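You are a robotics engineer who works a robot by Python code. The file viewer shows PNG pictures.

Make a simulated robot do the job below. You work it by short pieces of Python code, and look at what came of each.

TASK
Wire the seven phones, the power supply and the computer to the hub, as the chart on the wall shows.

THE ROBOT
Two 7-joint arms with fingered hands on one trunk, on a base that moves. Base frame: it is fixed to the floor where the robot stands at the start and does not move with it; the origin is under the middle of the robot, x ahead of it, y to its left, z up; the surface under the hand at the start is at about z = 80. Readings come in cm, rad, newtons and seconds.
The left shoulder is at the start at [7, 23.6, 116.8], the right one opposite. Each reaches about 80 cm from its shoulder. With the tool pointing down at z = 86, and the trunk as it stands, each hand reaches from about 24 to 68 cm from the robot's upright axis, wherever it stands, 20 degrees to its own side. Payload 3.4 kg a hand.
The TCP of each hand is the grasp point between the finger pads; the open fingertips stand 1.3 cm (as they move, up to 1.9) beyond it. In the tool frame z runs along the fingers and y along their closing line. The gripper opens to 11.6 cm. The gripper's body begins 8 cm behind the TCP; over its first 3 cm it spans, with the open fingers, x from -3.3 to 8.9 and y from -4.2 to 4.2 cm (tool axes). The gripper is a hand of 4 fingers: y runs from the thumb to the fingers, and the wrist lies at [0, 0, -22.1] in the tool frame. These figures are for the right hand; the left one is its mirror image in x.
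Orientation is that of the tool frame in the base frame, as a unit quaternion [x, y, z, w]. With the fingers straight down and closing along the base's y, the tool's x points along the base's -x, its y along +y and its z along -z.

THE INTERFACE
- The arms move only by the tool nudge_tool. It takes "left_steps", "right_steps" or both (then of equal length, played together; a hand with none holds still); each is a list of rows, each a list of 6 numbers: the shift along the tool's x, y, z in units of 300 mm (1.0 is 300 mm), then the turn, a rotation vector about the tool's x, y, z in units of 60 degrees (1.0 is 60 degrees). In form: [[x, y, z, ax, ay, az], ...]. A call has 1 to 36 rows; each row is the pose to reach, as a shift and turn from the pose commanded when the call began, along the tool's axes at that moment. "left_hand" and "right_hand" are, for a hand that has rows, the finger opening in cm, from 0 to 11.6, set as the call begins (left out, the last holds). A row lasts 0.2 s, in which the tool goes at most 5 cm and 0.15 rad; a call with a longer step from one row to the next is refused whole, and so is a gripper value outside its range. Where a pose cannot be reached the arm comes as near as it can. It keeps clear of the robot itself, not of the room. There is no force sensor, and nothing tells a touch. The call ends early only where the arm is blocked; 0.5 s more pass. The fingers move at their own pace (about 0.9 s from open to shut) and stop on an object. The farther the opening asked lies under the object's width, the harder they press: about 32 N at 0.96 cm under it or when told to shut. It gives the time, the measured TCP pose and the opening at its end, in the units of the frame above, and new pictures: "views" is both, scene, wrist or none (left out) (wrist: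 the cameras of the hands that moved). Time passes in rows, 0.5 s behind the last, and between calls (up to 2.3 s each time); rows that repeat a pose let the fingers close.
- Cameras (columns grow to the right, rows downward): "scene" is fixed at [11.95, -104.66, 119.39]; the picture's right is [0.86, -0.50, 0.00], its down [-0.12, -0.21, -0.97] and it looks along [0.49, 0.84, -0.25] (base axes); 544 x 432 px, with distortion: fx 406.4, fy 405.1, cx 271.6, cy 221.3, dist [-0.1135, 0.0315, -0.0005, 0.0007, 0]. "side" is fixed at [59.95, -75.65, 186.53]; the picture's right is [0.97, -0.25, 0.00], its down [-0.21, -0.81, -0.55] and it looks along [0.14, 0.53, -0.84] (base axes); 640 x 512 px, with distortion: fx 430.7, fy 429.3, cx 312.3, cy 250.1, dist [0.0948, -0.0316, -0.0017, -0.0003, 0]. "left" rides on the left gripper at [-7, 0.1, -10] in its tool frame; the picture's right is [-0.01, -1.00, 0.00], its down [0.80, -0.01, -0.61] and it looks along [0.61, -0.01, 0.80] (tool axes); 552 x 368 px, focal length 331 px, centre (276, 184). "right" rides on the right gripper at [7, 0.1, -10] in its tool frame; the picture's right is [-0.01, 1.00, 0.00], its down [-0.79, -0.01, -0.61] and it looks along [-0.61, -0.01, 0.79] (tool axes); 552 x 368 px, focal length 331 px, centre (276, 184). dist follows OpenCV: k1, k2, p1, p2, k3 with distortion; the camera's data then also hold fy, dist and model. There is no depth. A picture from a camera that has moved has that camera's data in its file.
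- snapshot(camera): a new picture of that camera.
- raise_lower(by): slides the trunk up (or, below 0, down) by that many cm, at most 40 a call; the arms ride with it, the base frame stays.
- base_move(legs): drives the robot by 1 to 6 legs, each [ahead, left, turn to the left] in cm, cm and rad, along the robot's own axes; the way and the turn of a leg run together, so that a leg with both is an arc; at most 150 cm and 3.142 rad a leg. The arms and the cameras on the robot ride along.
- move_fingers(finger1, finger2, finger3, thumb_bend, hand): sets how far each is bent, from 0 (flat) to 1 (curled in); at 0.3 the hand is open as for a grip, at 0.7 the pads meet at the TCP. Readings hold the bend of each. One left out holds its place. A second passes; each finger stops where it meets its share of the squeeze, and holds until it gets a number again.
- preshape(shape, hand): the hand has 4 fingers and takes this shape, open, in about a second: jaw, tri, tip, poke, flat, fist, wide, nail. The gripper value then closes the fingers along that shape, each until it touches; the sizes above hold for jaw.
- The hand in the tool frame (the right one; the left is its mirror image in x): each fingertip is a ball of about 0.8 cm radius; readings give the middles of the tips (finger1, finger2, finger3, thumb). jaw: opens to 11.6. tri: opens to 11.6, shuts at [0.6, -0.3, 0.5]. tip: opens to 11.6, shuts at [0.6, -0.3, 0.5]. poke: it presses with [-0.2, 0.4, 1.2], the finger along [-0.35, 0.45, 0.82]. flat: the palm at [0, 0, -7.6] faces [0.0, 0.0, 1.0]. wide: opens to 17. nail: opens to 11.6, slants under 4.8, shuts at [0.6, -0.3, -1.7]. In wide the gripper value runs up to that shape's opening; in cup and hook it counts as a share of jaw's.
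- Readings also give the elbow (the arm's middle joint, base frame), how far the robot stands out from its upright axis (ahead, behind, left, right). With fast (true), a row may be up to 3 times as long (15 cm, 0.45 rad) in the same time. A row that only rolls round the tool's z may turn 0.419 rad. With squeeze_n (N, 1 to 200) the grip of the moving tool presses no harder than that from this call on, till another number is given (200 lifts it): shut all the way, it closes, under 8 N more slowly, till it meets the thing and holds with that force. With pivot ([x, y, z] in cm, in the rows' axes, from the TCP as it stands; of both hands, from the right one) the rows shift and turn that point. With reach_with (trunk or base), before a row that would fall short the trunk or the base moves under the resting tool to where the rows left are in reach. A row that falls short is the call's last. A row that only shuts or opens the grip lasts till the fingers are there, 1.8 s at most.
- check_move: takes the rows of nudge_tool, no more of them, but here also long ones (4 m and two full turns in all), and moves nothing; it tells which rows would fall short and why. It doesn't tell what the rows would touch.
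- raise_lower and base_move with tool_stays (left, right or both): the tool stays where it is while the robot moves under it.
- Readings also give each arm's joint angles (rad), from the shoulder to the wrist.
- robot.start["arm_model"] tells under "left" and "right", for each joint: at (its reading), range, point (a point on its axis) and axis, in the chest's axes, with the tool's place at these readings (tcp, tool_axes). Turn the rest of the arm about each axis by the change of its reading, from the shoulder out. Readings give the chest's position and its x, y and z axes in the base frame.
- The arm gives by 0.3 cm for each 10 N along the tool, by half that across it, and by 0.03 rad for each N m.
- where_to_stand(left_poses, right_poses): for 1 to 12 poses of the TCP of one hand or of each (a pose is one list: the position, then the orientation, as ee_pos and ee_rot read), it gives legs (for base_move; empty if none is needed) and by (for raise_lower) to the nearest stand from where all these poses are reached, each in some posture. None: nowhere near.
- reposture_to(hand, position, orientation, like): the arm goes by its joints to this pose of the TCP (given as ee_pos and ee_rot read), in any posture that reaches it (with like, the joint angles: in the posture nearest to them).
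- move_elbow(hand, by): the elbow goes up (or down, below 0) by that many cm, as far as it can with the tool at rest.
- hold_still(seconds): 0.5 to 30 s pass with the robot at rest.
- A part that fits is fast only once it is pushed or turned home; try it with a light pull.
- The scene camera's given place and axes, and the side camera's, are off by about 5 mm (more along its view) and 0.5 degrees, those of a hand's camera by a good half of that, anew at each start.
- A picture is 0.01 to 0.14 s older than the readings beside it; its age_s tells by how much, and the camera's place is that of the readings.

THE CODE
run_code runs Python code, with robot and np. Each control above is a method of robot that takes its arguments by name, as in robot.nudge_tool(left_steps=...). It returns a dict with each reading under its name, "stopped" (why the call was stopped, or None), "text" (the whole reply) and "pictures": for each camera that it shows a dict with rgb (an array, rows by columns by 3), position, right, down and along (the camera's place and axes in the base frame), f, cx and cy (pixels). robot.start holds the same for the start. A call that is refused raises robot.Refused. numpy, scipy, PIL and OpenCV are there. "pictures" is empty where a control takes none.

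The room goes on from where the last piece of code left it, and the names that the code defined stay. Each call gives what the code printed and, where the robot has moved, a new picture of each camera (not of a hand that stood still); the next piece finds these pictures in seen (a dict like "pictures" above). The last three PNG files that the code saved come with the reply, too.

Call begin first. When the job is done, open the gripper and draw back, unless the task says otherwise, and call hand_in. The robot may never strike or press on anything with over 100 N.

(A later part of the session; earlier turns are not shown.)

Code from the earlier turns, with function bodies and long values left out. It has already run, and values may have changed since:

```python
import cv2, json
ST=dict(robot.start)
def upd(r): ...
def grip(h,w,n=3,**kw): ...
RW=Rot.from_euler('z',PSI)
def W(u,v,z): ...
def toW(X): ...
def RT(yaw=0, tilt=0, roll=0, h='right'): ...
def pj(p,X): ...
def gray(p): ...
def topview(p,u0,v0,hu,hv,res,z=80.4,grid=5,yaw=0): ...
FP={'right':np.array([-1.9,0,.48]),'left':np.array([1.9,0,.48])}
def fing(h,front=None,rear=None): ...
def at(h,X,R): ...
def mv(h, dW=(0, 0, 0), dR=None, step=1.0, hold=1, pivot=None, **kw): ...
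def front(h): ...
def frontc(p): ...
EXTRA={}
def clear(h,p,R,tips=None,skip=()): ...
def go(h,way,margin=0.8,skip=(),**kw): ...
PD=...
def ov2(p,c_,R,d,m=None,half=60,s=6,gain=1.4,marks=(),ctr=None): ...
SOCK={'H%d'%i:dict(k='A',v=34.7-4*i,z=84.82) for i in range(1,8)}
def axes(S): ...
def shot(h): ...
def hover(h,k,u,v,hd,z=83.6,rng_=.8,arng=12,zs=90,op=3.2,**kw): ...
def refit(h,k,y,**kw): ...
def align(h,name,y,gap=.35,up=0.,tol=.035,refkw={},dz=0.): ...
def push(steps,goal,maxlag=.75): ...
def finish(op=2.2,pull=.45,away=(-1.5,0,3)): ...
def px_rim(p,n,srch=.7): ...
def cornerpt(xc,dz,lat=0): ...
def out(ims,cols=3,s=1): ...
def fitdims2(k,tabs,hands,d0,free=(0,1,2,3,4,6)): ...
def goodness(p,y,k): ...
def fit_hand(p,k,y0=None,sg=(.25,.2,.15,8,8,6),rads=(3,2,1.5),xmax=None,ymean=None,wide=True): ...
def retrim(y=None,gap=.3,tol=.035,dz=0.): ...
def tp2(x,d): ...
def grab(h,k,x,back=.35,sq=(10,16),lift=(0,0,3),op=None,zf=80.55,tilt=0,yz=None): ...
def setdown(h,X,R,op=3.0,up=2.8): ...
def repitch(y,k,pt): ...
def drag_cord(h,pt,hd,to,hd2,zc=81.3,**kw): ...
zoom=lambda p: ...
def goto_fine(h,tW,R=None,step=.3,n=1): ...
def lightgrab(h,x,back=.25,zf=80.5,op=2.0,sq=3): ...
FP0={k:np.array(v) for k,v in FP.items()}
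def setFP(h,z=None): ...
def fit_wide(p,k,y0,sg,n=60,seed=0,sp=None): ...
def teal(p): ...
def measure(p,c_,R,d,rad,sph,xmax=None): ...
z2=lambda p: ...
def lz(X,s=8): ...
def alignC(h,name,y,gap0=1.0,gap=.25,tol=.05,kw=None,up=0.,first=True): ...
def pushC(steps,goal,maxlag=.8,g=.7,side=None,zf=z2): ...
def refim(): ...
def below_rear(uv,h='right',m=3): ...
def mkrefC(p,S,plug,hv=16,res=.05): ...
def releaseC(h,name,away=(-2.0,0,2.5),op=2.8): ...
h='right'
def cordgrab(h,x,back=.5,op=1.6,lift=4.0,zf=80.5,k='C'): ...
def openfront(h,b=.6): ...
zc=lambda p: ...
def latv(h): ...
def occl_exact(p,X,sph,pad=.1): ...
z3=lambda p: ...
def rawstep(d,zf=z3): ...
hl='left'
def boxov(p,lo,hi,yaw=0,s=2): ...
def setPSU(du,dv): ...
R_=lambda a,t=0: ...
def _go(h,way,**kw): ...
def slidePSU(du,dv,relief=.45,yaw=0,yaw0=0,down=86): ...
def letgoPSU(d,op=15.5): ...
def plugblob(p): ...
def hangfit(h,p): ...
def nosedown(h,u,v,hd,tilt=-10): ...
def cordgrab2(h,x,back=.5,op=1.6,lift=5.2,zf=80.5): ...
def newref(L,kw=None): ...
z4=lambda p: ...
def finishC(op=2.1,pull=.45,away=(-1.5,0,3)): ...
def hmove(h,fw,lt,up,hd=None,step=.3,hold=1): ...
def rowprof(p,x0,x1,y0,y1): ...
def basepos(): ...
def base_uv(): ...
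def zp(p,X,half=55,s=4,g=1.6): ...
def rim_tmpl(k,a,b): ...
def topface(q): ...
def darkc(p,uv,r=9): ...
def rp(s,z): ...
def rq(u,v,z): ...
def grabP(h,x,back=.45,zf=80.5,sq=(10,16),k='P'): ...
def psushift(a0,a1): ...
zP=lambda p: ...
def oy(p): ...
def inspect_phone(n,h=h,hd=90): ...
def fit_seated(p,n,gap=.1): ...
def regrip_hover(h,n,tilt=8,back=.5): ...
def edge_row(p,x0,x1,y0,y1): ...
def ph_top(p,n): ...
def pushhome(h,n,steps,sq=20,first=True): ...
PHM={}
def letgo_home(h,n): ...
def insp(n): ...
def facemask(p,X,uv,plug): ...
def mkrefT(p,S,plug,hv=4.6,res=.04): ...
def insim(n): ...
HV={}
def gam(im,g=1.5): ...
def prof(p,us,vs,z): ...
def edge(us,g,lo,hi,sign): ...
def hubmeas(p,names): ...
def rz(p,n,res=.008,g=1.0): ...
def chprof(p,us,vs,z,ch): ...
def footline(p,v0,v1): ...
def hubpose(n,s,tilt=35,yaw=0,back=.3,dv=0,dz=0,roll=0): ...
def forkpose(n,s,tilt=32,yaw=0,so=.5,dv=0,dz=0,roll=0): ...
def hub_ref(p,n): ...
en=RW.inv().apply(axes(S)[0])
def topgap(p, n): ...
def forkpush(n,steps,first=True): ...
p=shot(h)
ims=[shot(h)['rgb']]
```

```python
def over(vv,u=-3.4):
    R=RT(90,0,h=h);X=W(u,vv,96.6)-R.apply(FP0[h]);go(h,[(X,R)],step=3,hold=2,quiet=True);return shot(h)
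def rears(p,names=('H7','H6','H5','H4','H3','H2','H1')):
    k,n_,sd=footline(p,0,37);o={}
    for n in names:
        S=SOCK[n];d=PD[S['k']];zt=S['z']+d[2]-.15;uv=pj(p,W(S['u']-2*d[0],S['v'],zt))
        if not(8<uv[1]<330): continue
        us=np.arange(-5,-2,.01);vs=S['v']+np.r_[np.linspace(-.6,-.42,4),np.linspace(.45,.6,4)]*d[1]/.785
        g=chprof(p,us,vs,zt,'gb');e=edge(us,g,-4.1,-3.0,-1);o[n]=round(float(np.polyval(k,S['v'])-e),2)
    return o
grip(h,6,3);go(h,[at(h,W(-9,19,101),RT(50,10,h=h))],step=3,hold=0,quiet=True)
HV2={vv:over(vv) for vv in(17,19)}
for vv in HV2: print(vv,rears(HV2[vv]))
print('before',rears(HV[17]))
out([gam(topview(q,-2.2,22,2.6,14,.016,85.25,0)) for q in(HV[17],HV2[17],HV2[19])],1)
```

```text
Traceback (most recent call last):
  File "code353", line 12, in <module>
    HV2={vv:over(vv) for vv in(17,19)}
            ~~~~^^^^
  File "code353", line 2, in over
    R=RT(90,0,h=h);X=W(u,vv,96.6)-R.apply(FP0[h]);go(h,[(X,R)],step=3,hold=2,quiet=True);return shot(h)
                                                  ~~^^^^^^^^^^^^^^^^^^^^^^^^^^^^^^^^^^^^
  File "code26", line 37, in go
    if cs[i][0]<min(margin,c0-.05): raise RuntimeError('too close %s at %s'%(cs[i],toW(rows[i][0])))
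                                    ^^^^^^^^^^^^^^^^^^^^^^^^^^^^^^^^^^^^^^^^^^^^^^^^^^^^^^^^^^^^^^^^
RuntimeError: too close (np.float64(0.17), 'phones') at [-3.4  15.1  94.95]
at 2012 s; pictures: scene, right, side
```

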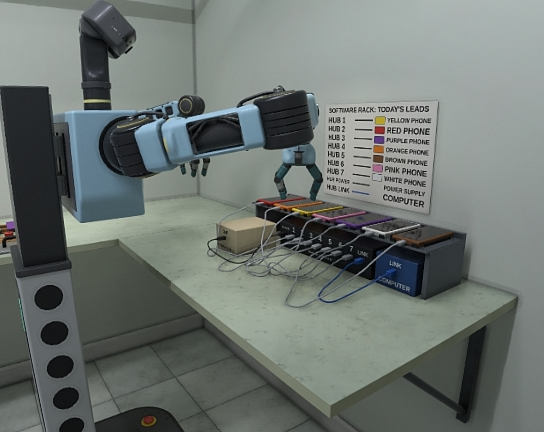

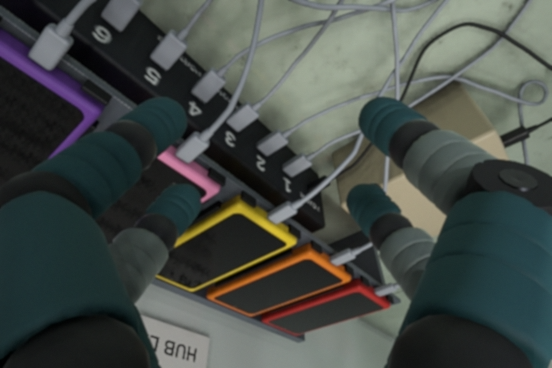

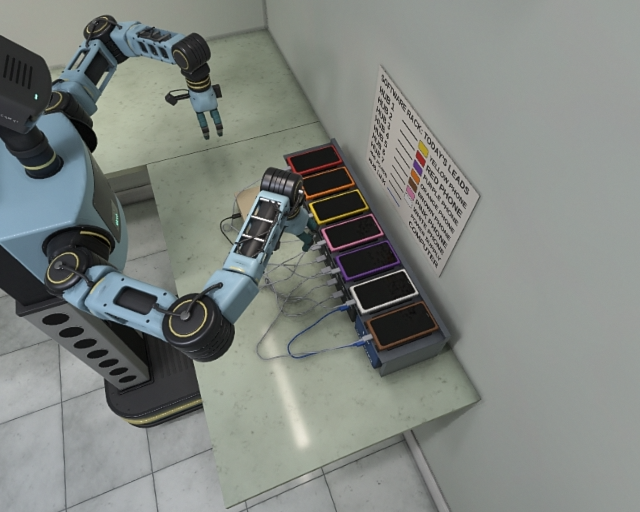

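```python
def over(vv,u=-3.5,z=97.5):
    R=RT(90,0,h=h);X=W(u,vv,z)-R.apply(FP0[h]);go(h,[(X,R)],step=3,hold=2,quiet=True);return shot(h)
HV2={vv:over(vv) for vv in(17,14)}
for vv in HV2: print(vv,rears(HV2[vv]))
print('before',rears(HV[17]))
out([gam(topview(q,-2.2,22,2.6,14,.016,85.25,0)) for q in(HV[17],HV2[17],HV2[14])],1)
```

```text
17 {'H5': 2.89, 'H4': 2.9, 'H3': 2.86, 'H2': 2.91, 'H1': 2.94}
14 {'H6': 2.88, 'H5': 2.9, 'H4': 2.92, 'H3': 2.87, 'H2': 2.92, 'H1': 3.01}
before {'H5': 2.86, 'H4': 2.89, 'H3': 2.86, 'H2': 2.85, 'H1': 2.9}
at 2015 s; pictures: scene, right, side, o278.png
```

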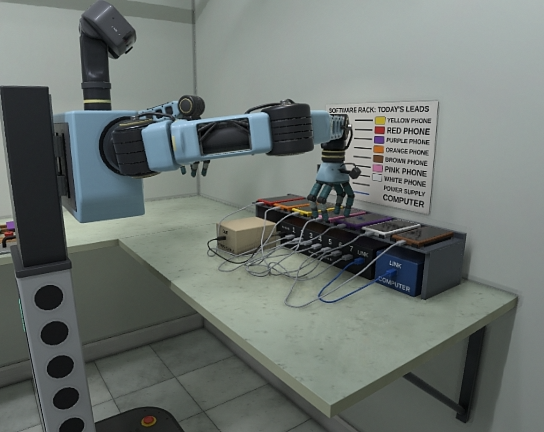

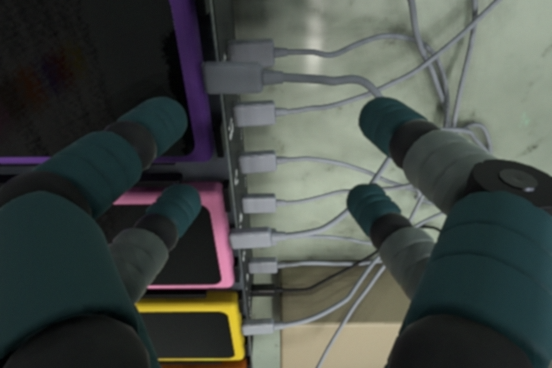

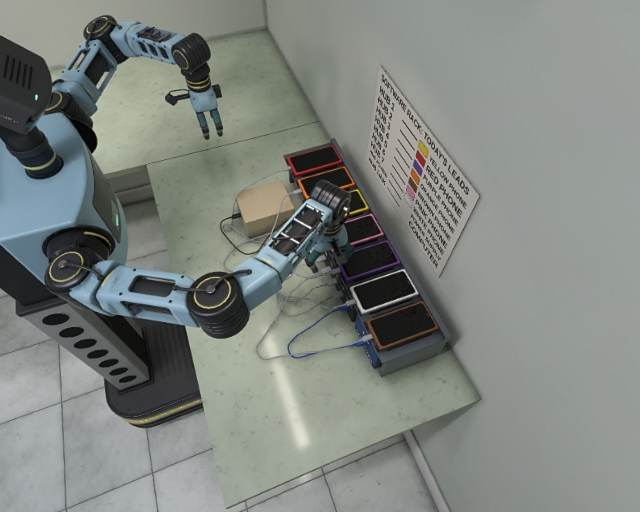

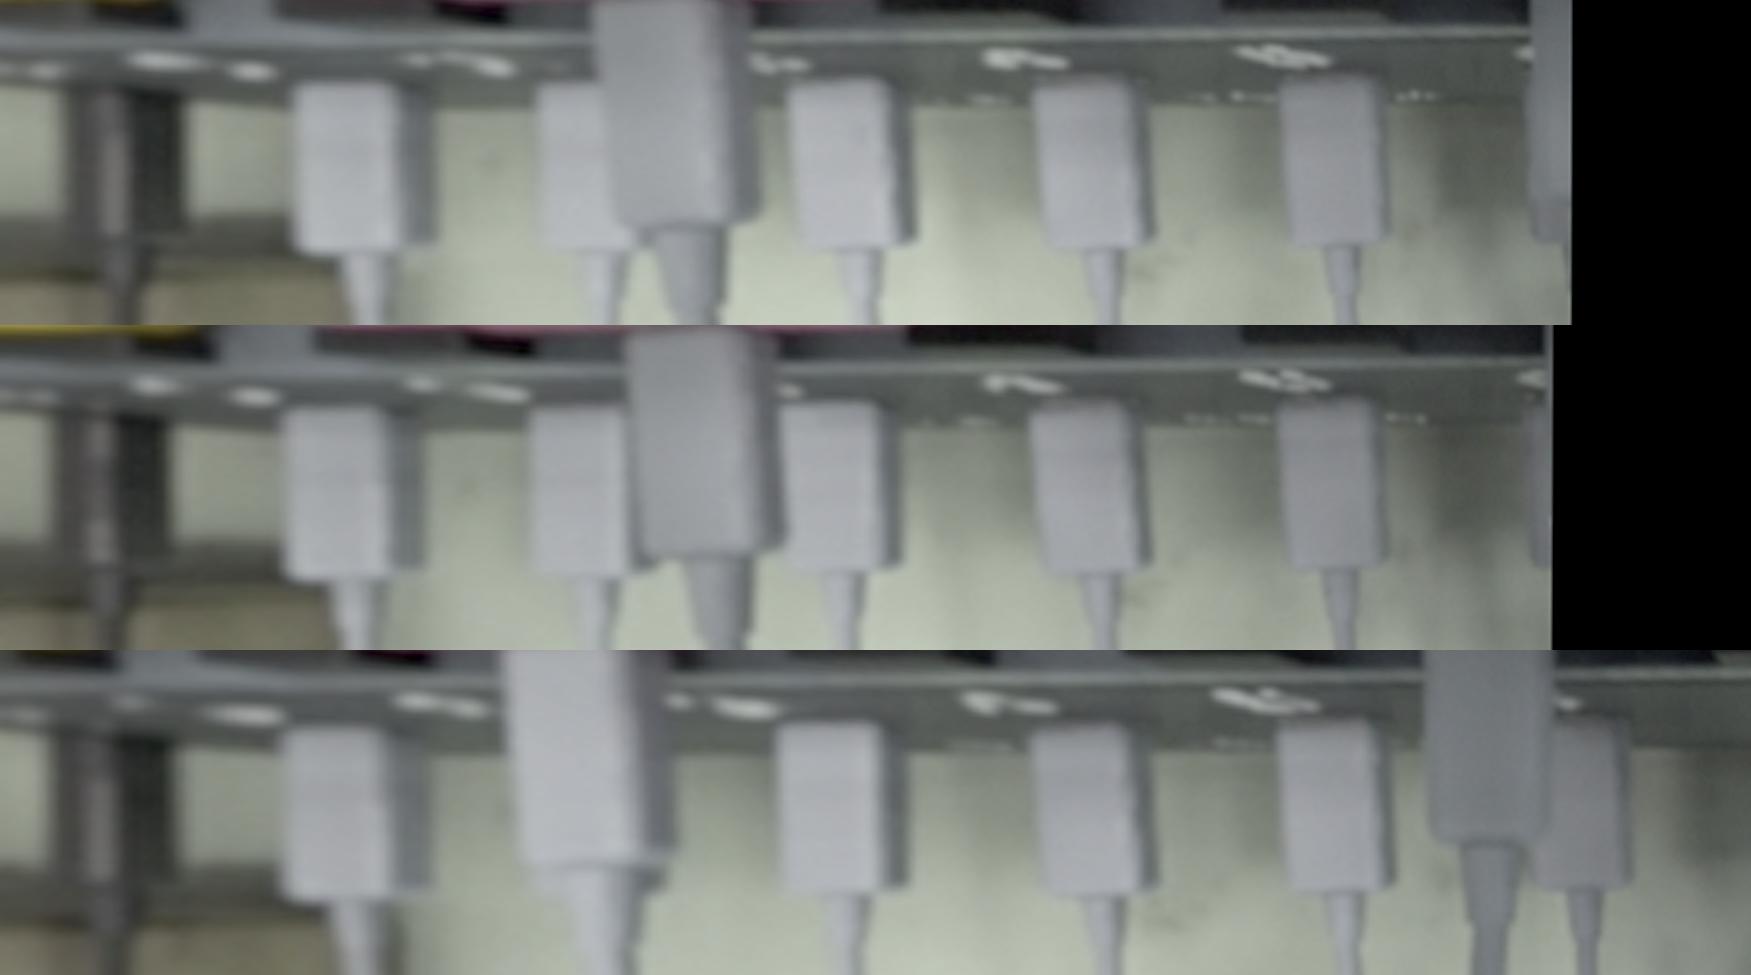

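```python
go(h,[at(h,W(-6,14,101),RT(90,0,h=h))],step=3,hold=0,quiet=True)
upd(robot.base_move(legs=[[0,-18,0]]));print(front(h),front(hl))
for vv in(8,1,-2,-5): HV2[vv]=over(vv)
out([gam(topview(HV2[vv],-2.2,0,2.6,12,.014,85.33,0)) for vv in(8,1,-2,-5)],1)
```

```text
[ -5.853  -4.033 101.163] [-17.841  41.863 104.004]
at 2023 s; pictures: scene, right, left, side, o279.png
```

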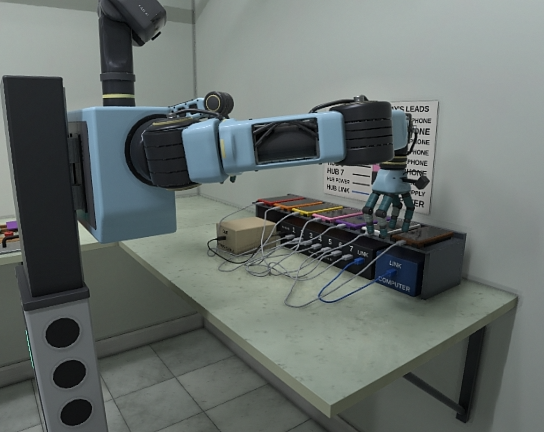

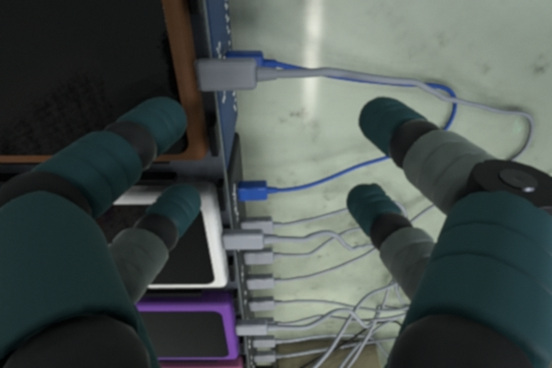

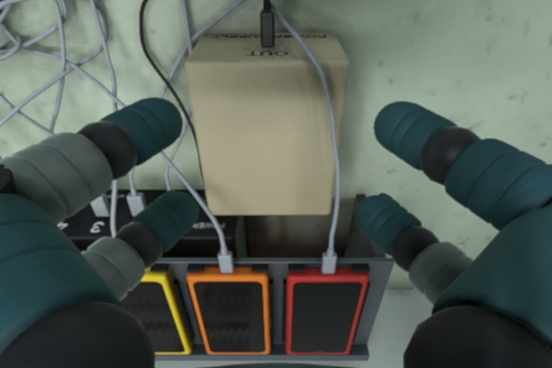

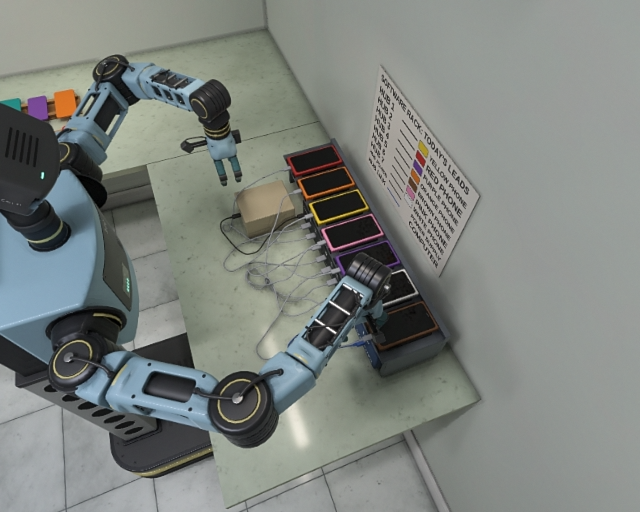

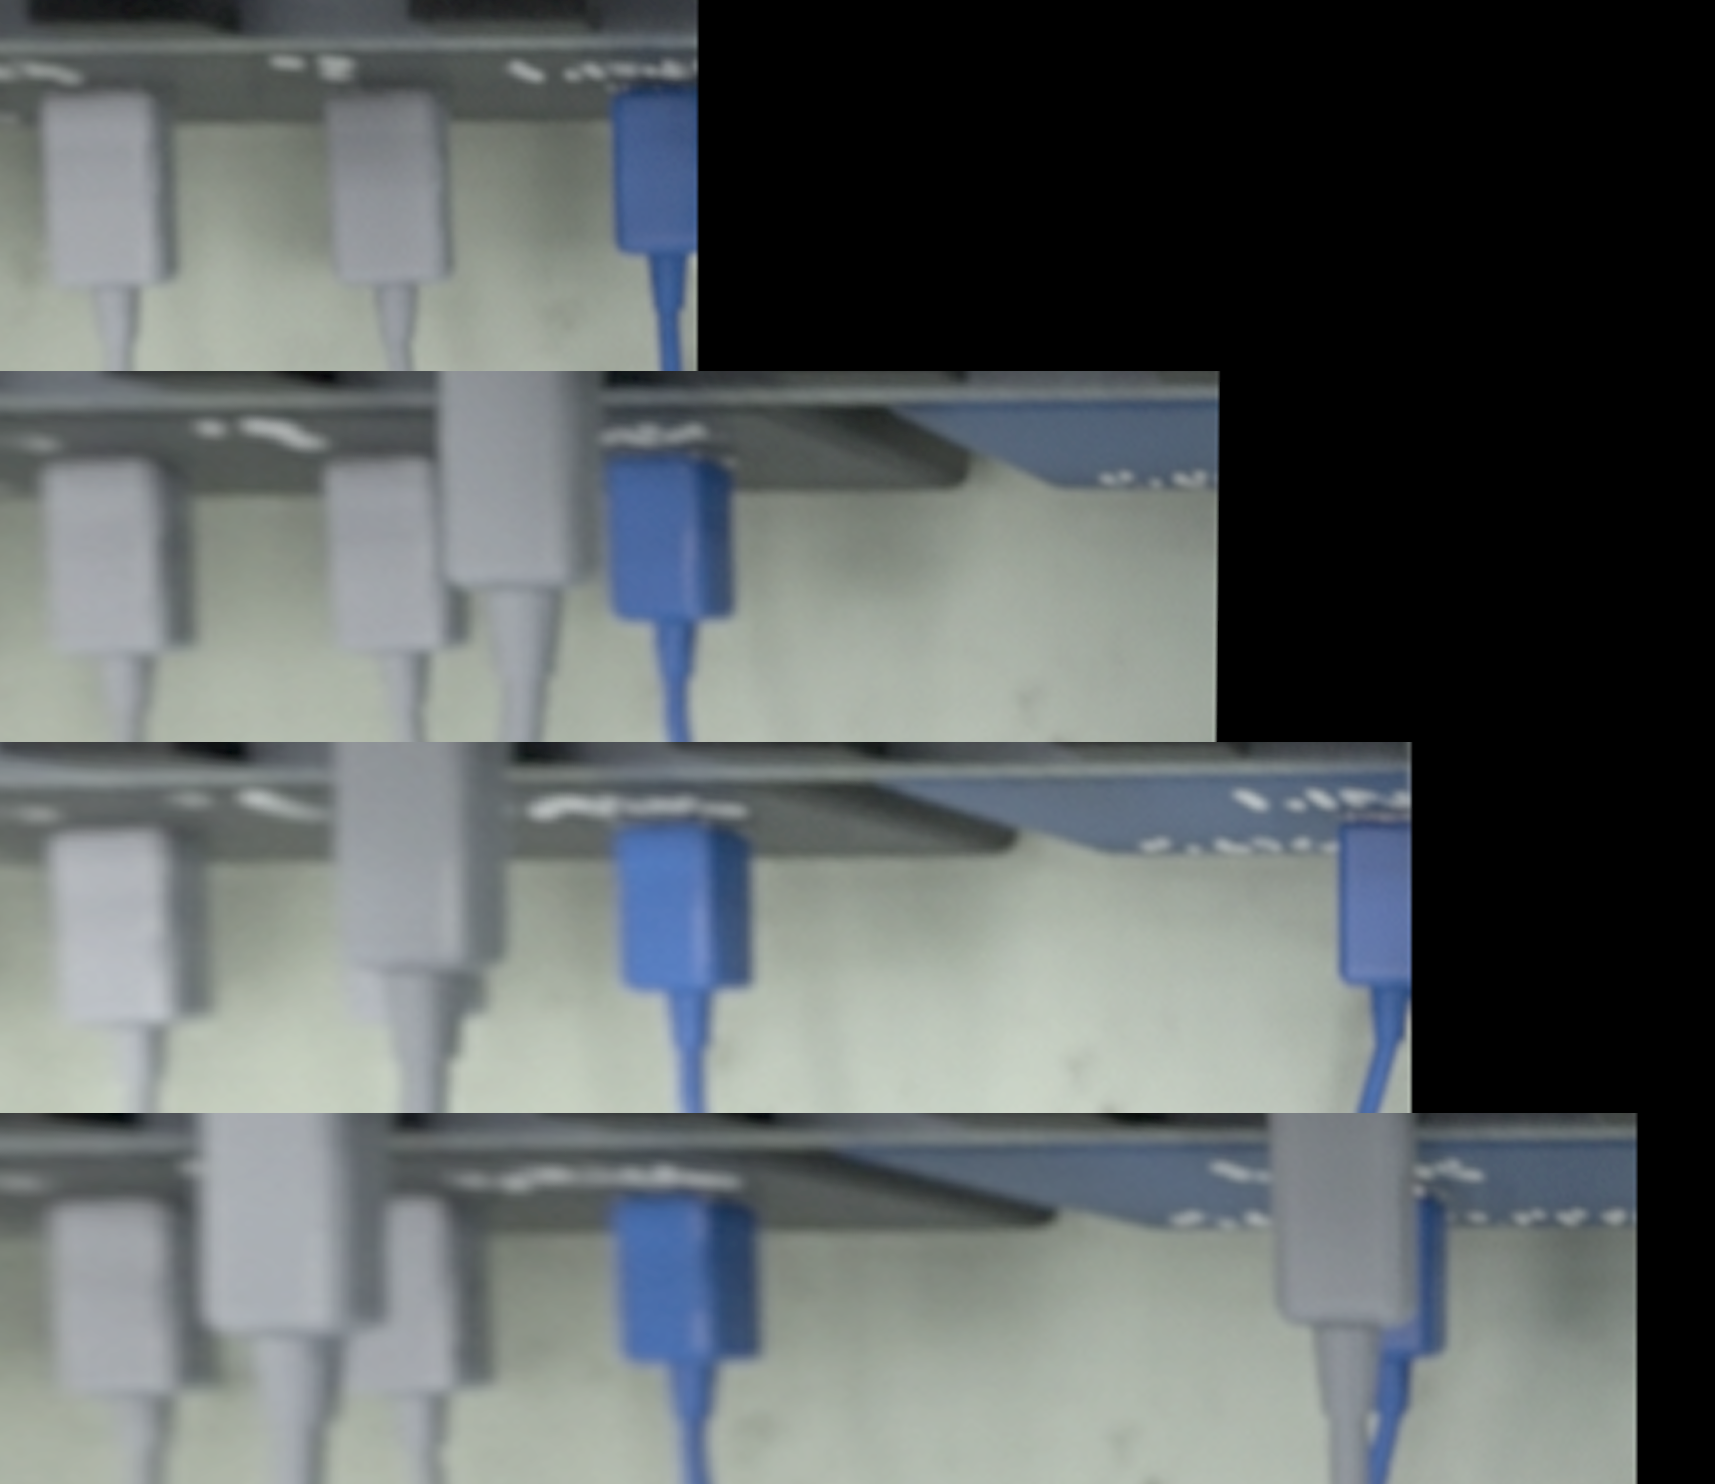

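```python
go(h,[at(h,W(-6,-5,101),RT(80,0,h=h)),at(h,W(-22,-12,103),RT(0,0,h=h))],step=4,hold=0,quiet=True)
def overL(vv,u=-3.5,z=96.7):
    R=RT(-90,0,h=hl);X=W(u,vv,z)-R.apply(FP0[hl]);go(hl,[(X,R)],step=3,hold=2,quiet=True);return shot(hl)
go(hl,[at(hl,W(-10,36,102),RT(-50,0,h=hl))],step=4,hold=0,quiet=True)
HL2={vv:overL(vv) for vv in(31,27,24,21)}
out([gam(topview(HL2[vv],-2.2,26,2.6,12,.014,85.25,0)) for vv in HL2],1)
```

```text
at 2034 s; pictures: scene, right, left, side, o280.png
```

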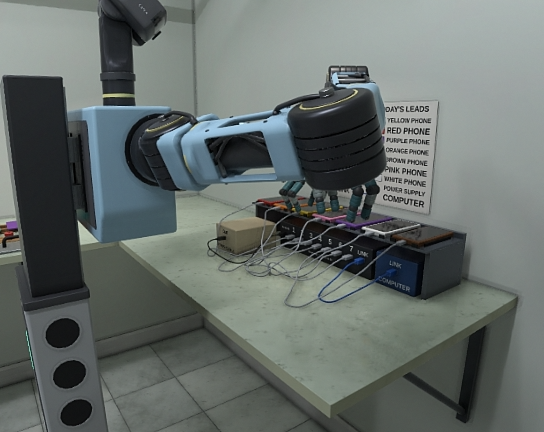

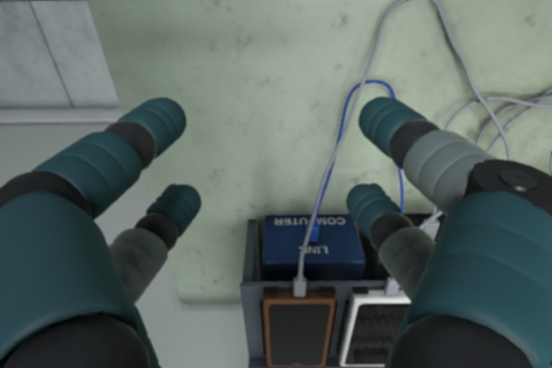

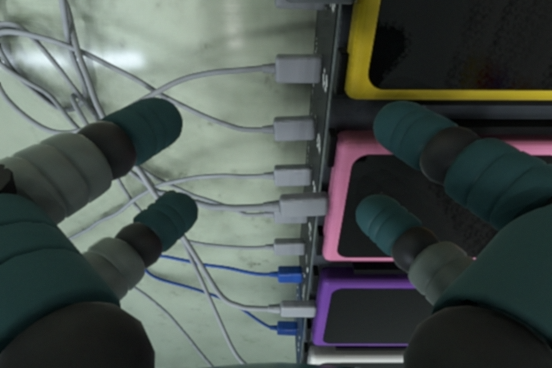

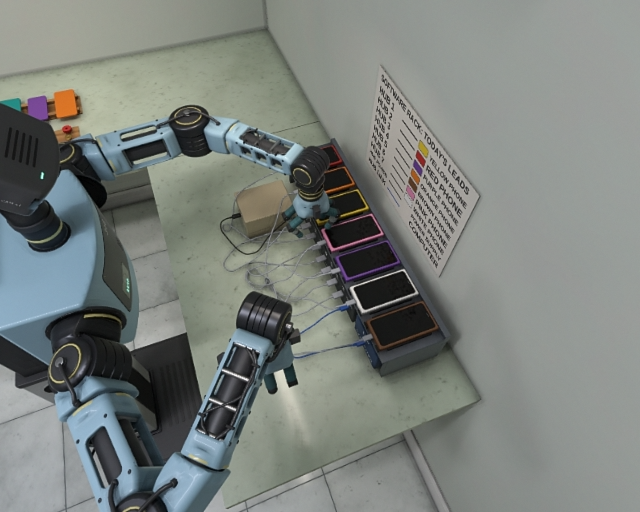

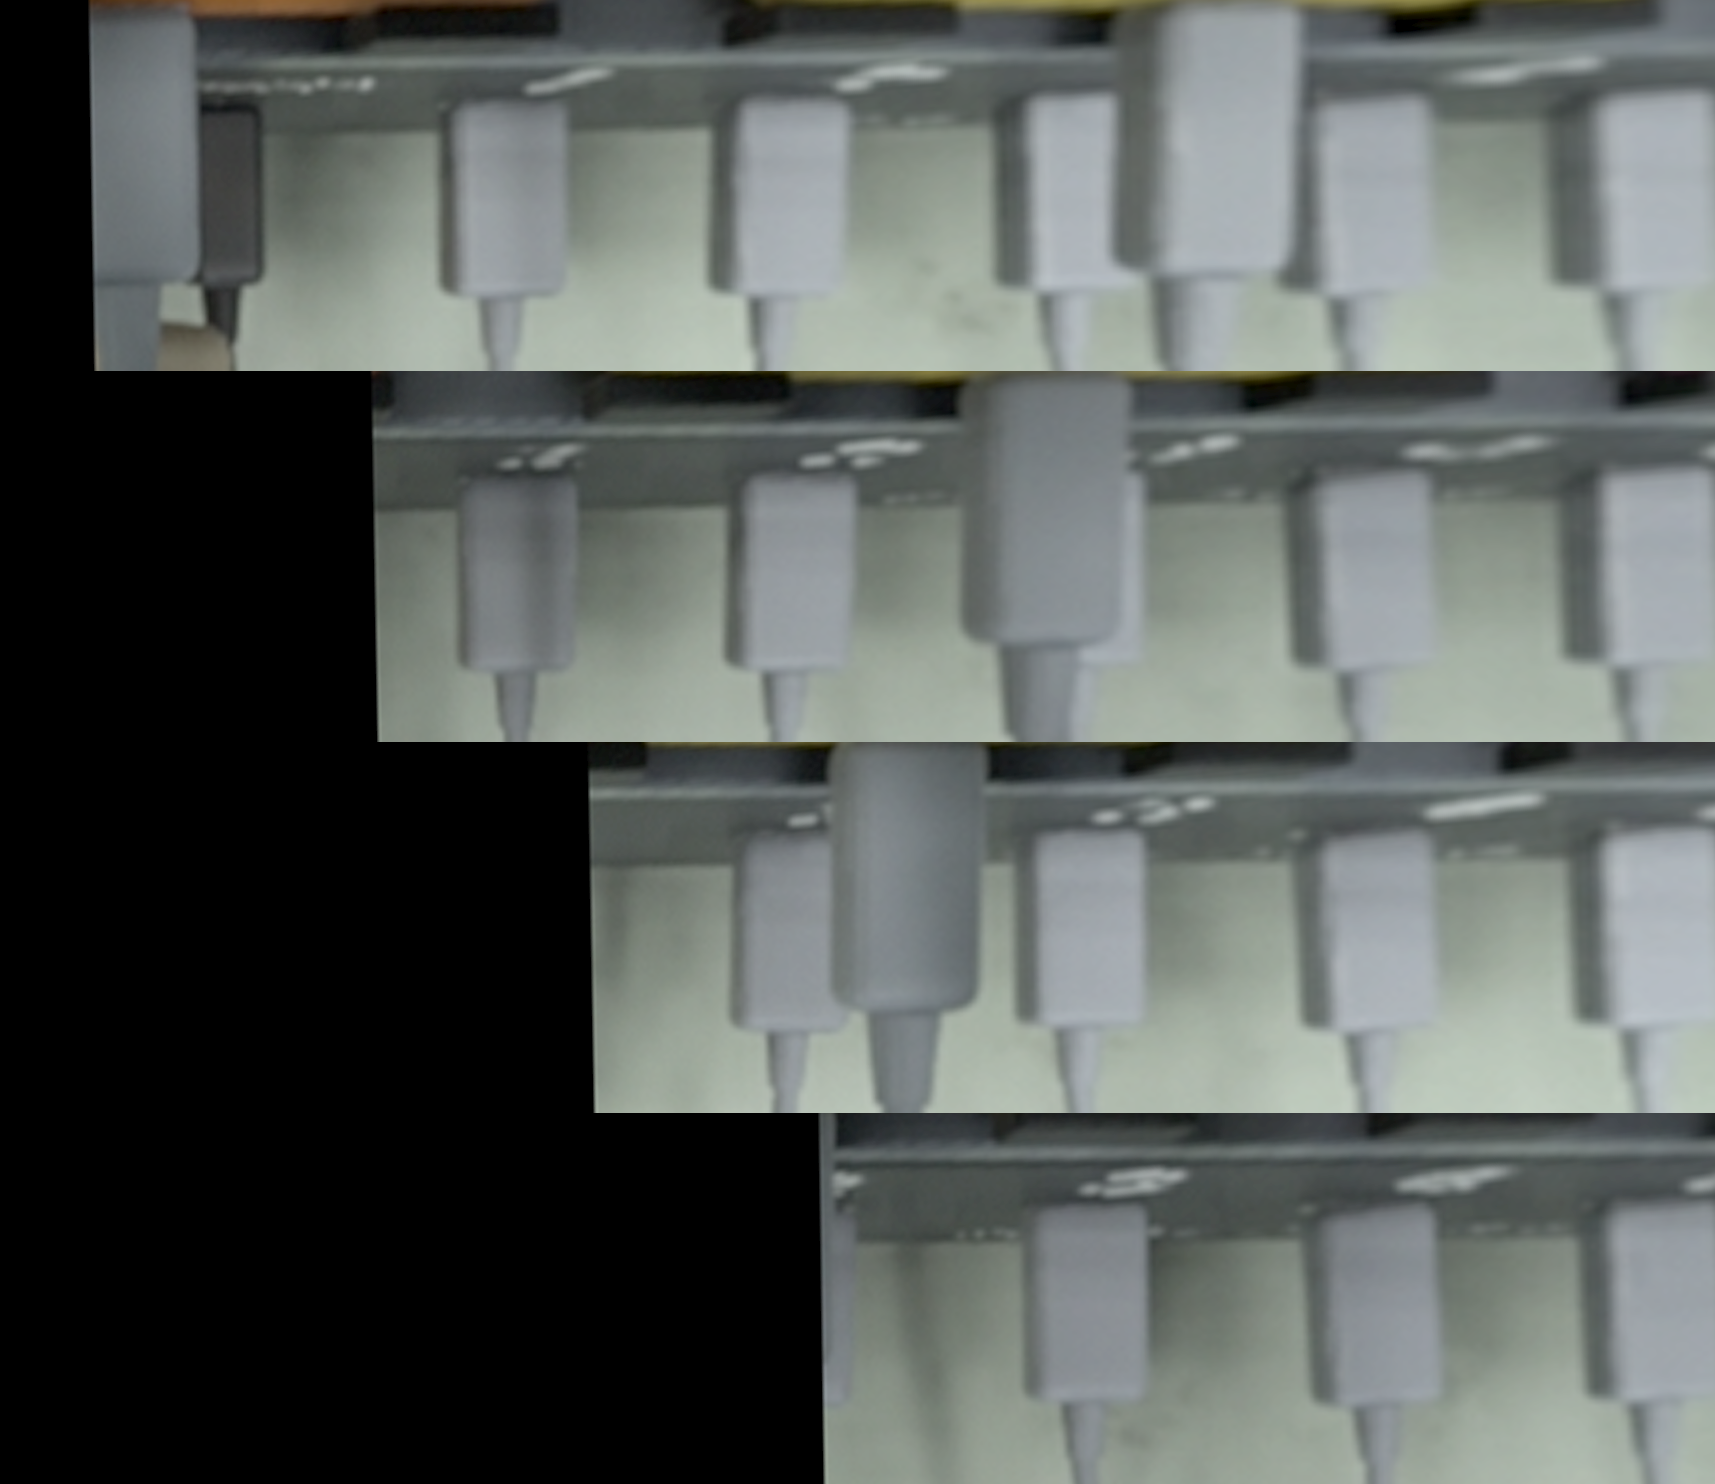

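```python
go(hl,[at(hl,W(-6,26,102),RT(-80,0,h=hl)),at(hl,W(-22,48,104),RT(0,0,h=hl))],step=4,hold=0,quiet=True)
upd(robot.base_move(legs=[[0,13,0]]));print(front(h),front(hl))
grip(h,1.2,4,squeeze_n=32);print(ST[h+'_fingertips'],FP[h])
skp=lambda n:('plug_'+n,)
for n,kw in(('H2',{}),('H2',dict(roll=10)),('H1',dict(roll=20,yaw=10)),('H1',dict(roll=25,yaw=12)),('H1',dict(roll=-20,yaw=10)),('H4',dict(roll=-12)),('H4',dict(roll=12))):
    P,R=forkpose(n,0,35,so=-.2,**kw);print(n,kw,clear(h,P,R,skip=skp(n)),'palm',toW(P+R.apply([0,0,-8])).round(1))
go(h,[at(h,W(-18,15,102),RT(0,20,h=h)),forkpose('H3',17,35,dv=.6)],step=4,hold=1,quiet=True)
out([shot(h)['rgb']],1,1.5)
```

```text
[-22.066   1.439 103.133] [-21.966  61.161 103.728]
[[1.84, 1.25, 0.46], [-1.88, 1.39, 0.49], [-1.85, -1.37, 0.49], [1.88, -1.44, 0.47]] [-1.9   0.    0.45]
H2 {} (np.float64(0.19), 'plug_H1') palm [-10.7  26.6  90.7]
H2 {'roll': 10} (np.float64(-0.05), 'plug_H3') palm [-10.7  25.6  90.6]
H1 {'roll': 20, 'yaw': 10} (np.float64(-0.47), 'plug_H2') palm [-10.3  27.6  90.3]
H1 {'roll': 25, 'yaw': 12} (np.float64(-0.57), 'plug_H2') palm [-10.1  26.9  90.1]
H1 {'roll': -20, 'yaw': 10} (np.float64(-1.67), 'psu') palm [-11.   31.5  90.3]
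H4 {'roll': -12} (np.float64(-0.11), 'plug_H3') palm [-10.7  19.9  90.5]
H4 {'roll': 12} (np.float64(-0.07), 'plug_H5') palm [-10.6  17.4  90.5]
at 2045 s; pictures: scene, right, left, side, o281.png
```

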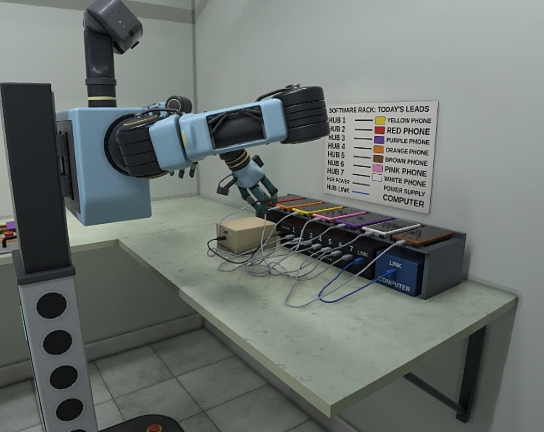

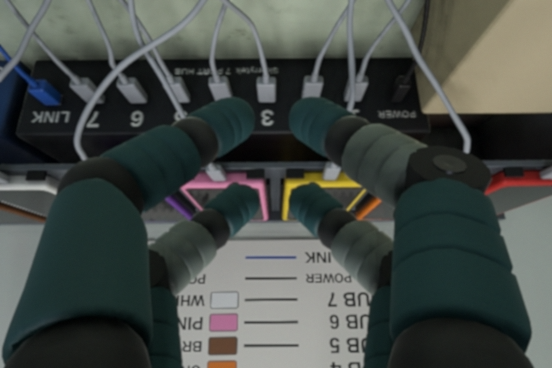

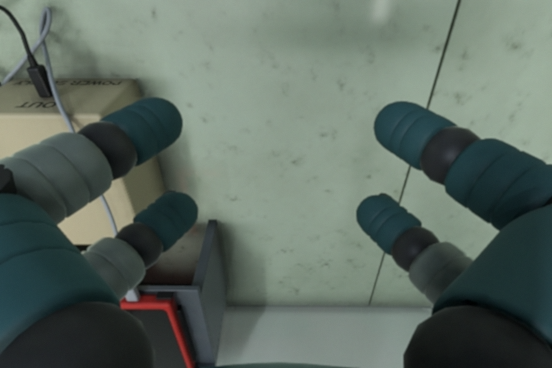

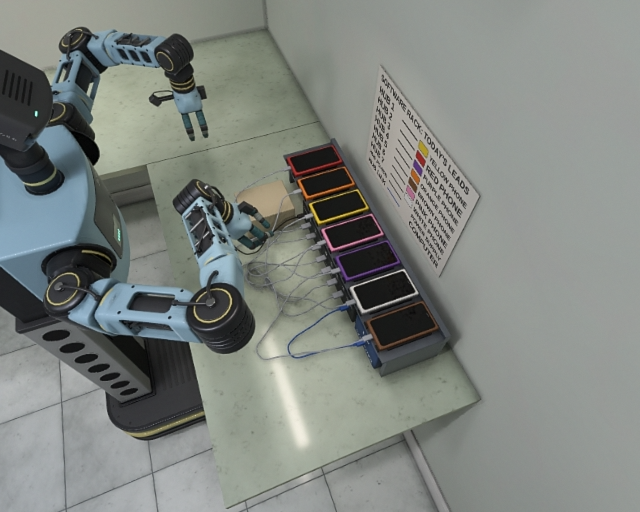

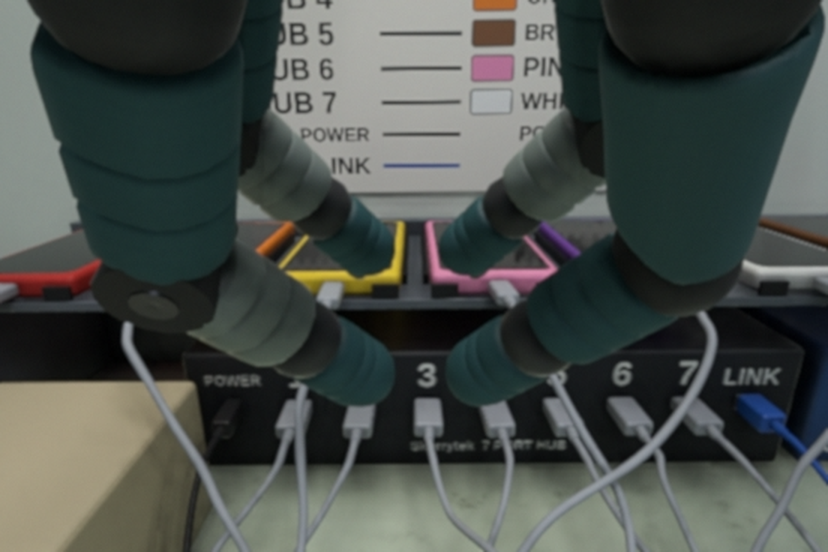

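```python
for n in ['H1','H2','H3','H4','H5','H6','H7','HL','CL']:
    S=SOCK[n];d=PD[S['k']];EXTRA['plug_'+n]=([S['u']-2*d[0]-.1,S['v']-d[1],S['z']-d[2]],[S['u'],S['v']+d[1],S['z']+d[2]-.05])
go(h,[forkpose('H3',9,35,dv=.6)],step=2,hold=0,quiet=True)
go(h,[forkpose('H3',3.2,35,dv=.6)],step=1.2,hold=0,quiet=True);ims=[shot(h)['rgb']]
go(h,[forkpose('H2',2.8,35,roll=5)],step=.8,hold=2,quiet=True);p=shot(h);ims.append(p['rgb'])
c_,Rp,z,m=fit_seated(p,'H2');print(z.round(2),len(m[0]),front(h),frontc(p))
out(ims+[ov2(p,c_,Rp,PD['A'],m,50,3.6)],3,1.2)
```

```text
[-0.12  0.22  0.05] 105 [-6.359 26.22  87.418] [-6.3   26.313 87.244]
at 2049 s; pictures: scene, right, side, o282.png
```

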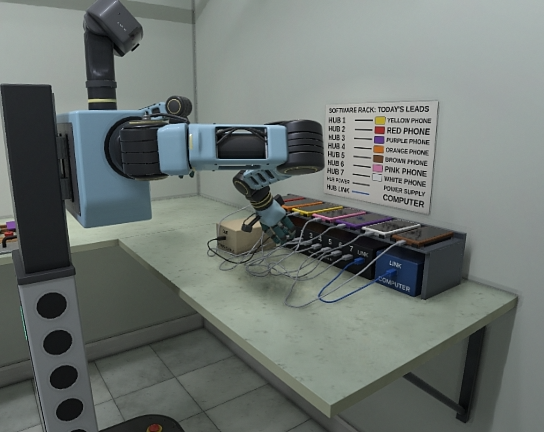

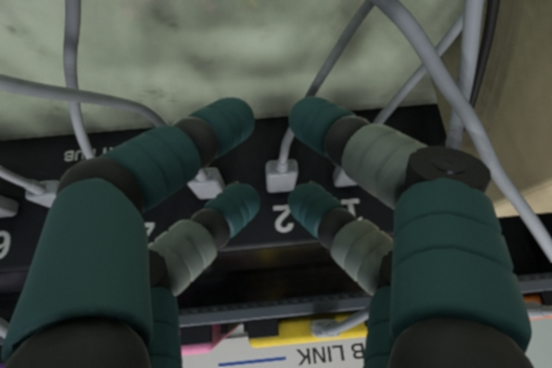

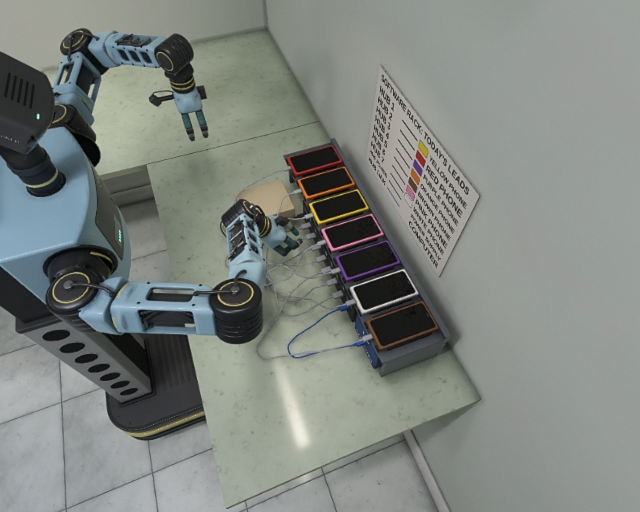

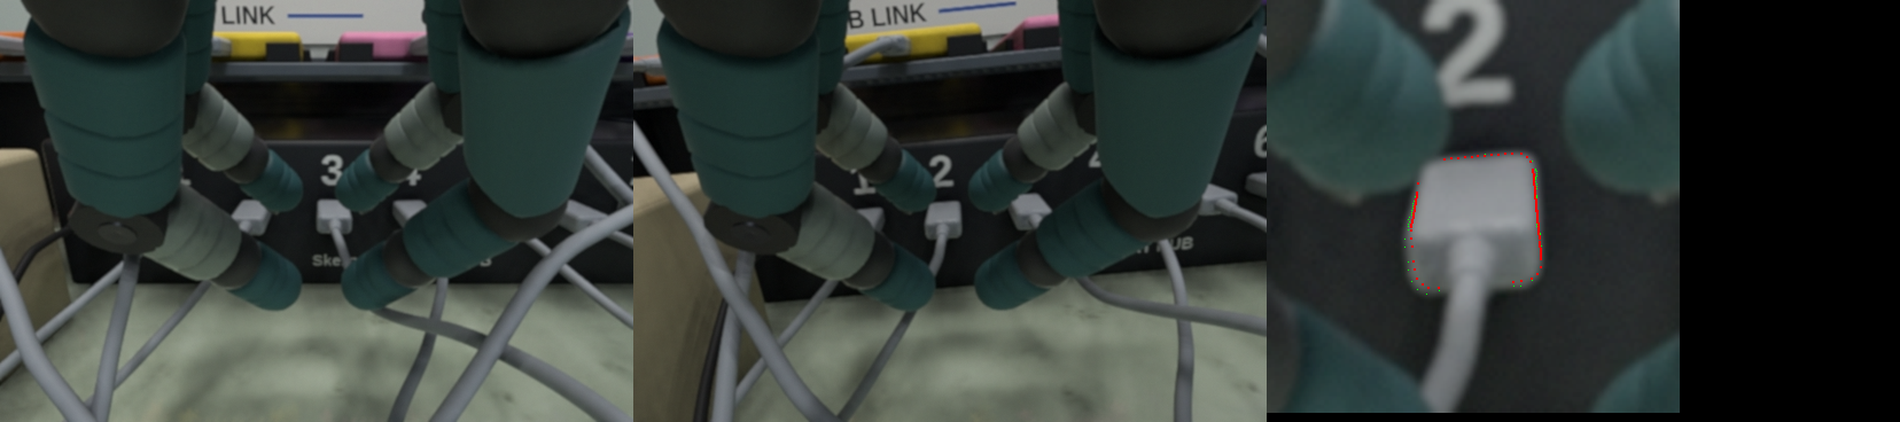

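```python
def forkdown(n,p,z,du=0,dz=0):
    S=SOCK[n];d=PD[S['k']];tgt=np.array([S['u']-.12-2*d[0]-.88+du,S['v']+z[1],S['z']+z[2]*.7+dz])
    mv(h,(tgt-frontc(p)+[-.3,0,0])*[.6,1,.6],step=.6,hold=1);p=shot(h);ims=[zc(p)]
    mv(h,tgt-(frontc(p)+front(h))/2,step=.4,hold=2);p=shot(h);ims.append(zc(p));print(tgt.round(2),frontc(p),ST[h+'_fingertips'])
    return ims
def forkclose():
    upd(robot.nudge_tool(**{h+'_steps':[[0]*6]},squeeze_n=8));fing(h,front=.76);p=shot(h);print(ST[h+'_fingertips']);return [zc(p)]
ims=forkdown('H2',p,z);ims+=forkclose();out(ims,4)
```

```text
[-4.67 26.92 84.85] [-4.646 27.009 84.684] [[1.9, 1.38, 0.41], [-1.88, 1.39, 0.49], [-1.91, -1.43, 0.49], [1.88, -1.44, 0.47]]
[[1.84, 1.35, 0.36], [-1.88, 0.79, 0.29], [-1.91, -0.91, 0.34], [1.88, -1.44, 0.47]]
at 2053 s; pictures: scene, right, side, o283.png
```

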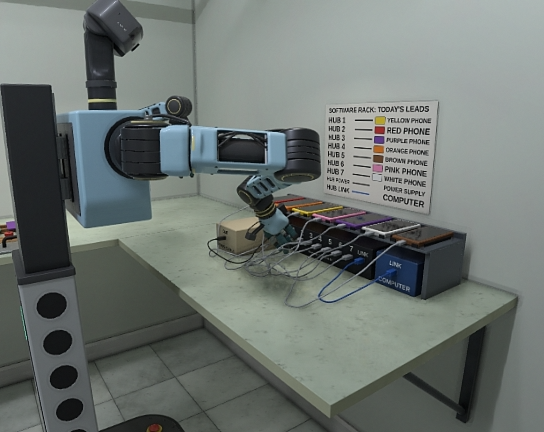

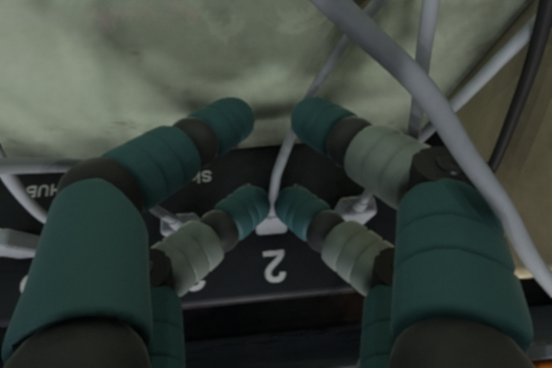

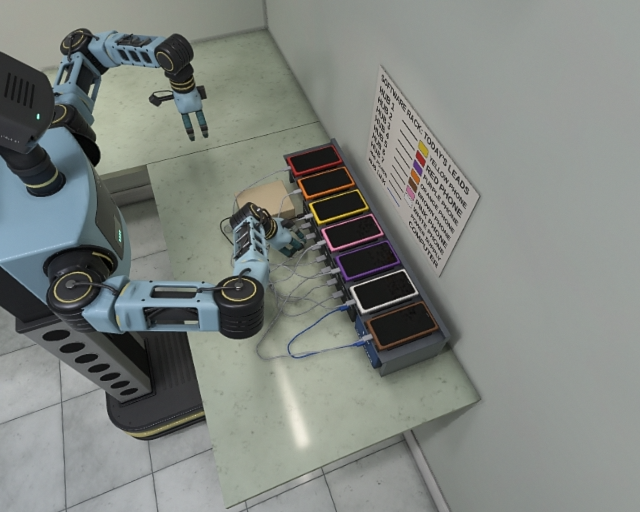

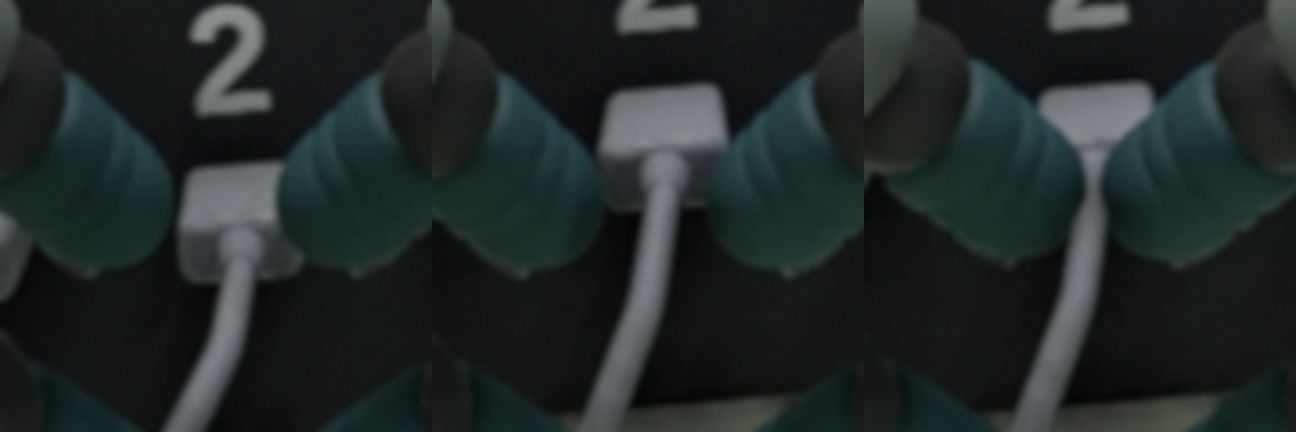

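```python
ims=forkpush('H2',[.2,.15,.15,.15,.15,.15]);out(ims,4)
```

```text
gap 0.815
 cmd 0.20 adv 0.04 dz -0.02 gap 0.805 [[-1.88, 0.79, 0.29], [-1.91, -0.91, 0.34]]
 cmd 0.35 adv 0.06 dz 0.02 gap 0.812 [[-1.88, 0.79, 0.29], [-1.91, -0.91, 0.34]]
 cmd 0.50 adv 0.18 dz -0.02 gap 0.809 [[-1.88, 0.79, 0.29], [-1.91, -0.91, 0.34]]
 cmd 0.65 adv 0.35 dz 0.03 gap 0.807 [[-1.88, 0.79, 0.29], [-1.91, -0.91, 0.34]]
 cmd 0.80 adv 0.37 dz 0.02 gap 0.808 [[-1.88, 0.79, 0.29], [-1.91, -0.91, 0.34]]
 cmd 0.95 adv 0.45 dz 0.12 gap 0.790 [[-1.88, 0.79, 0.29], [-1.91, -0.91, 0.34]]
at 2057 s; pictures: scene, right, side, o284.png
```

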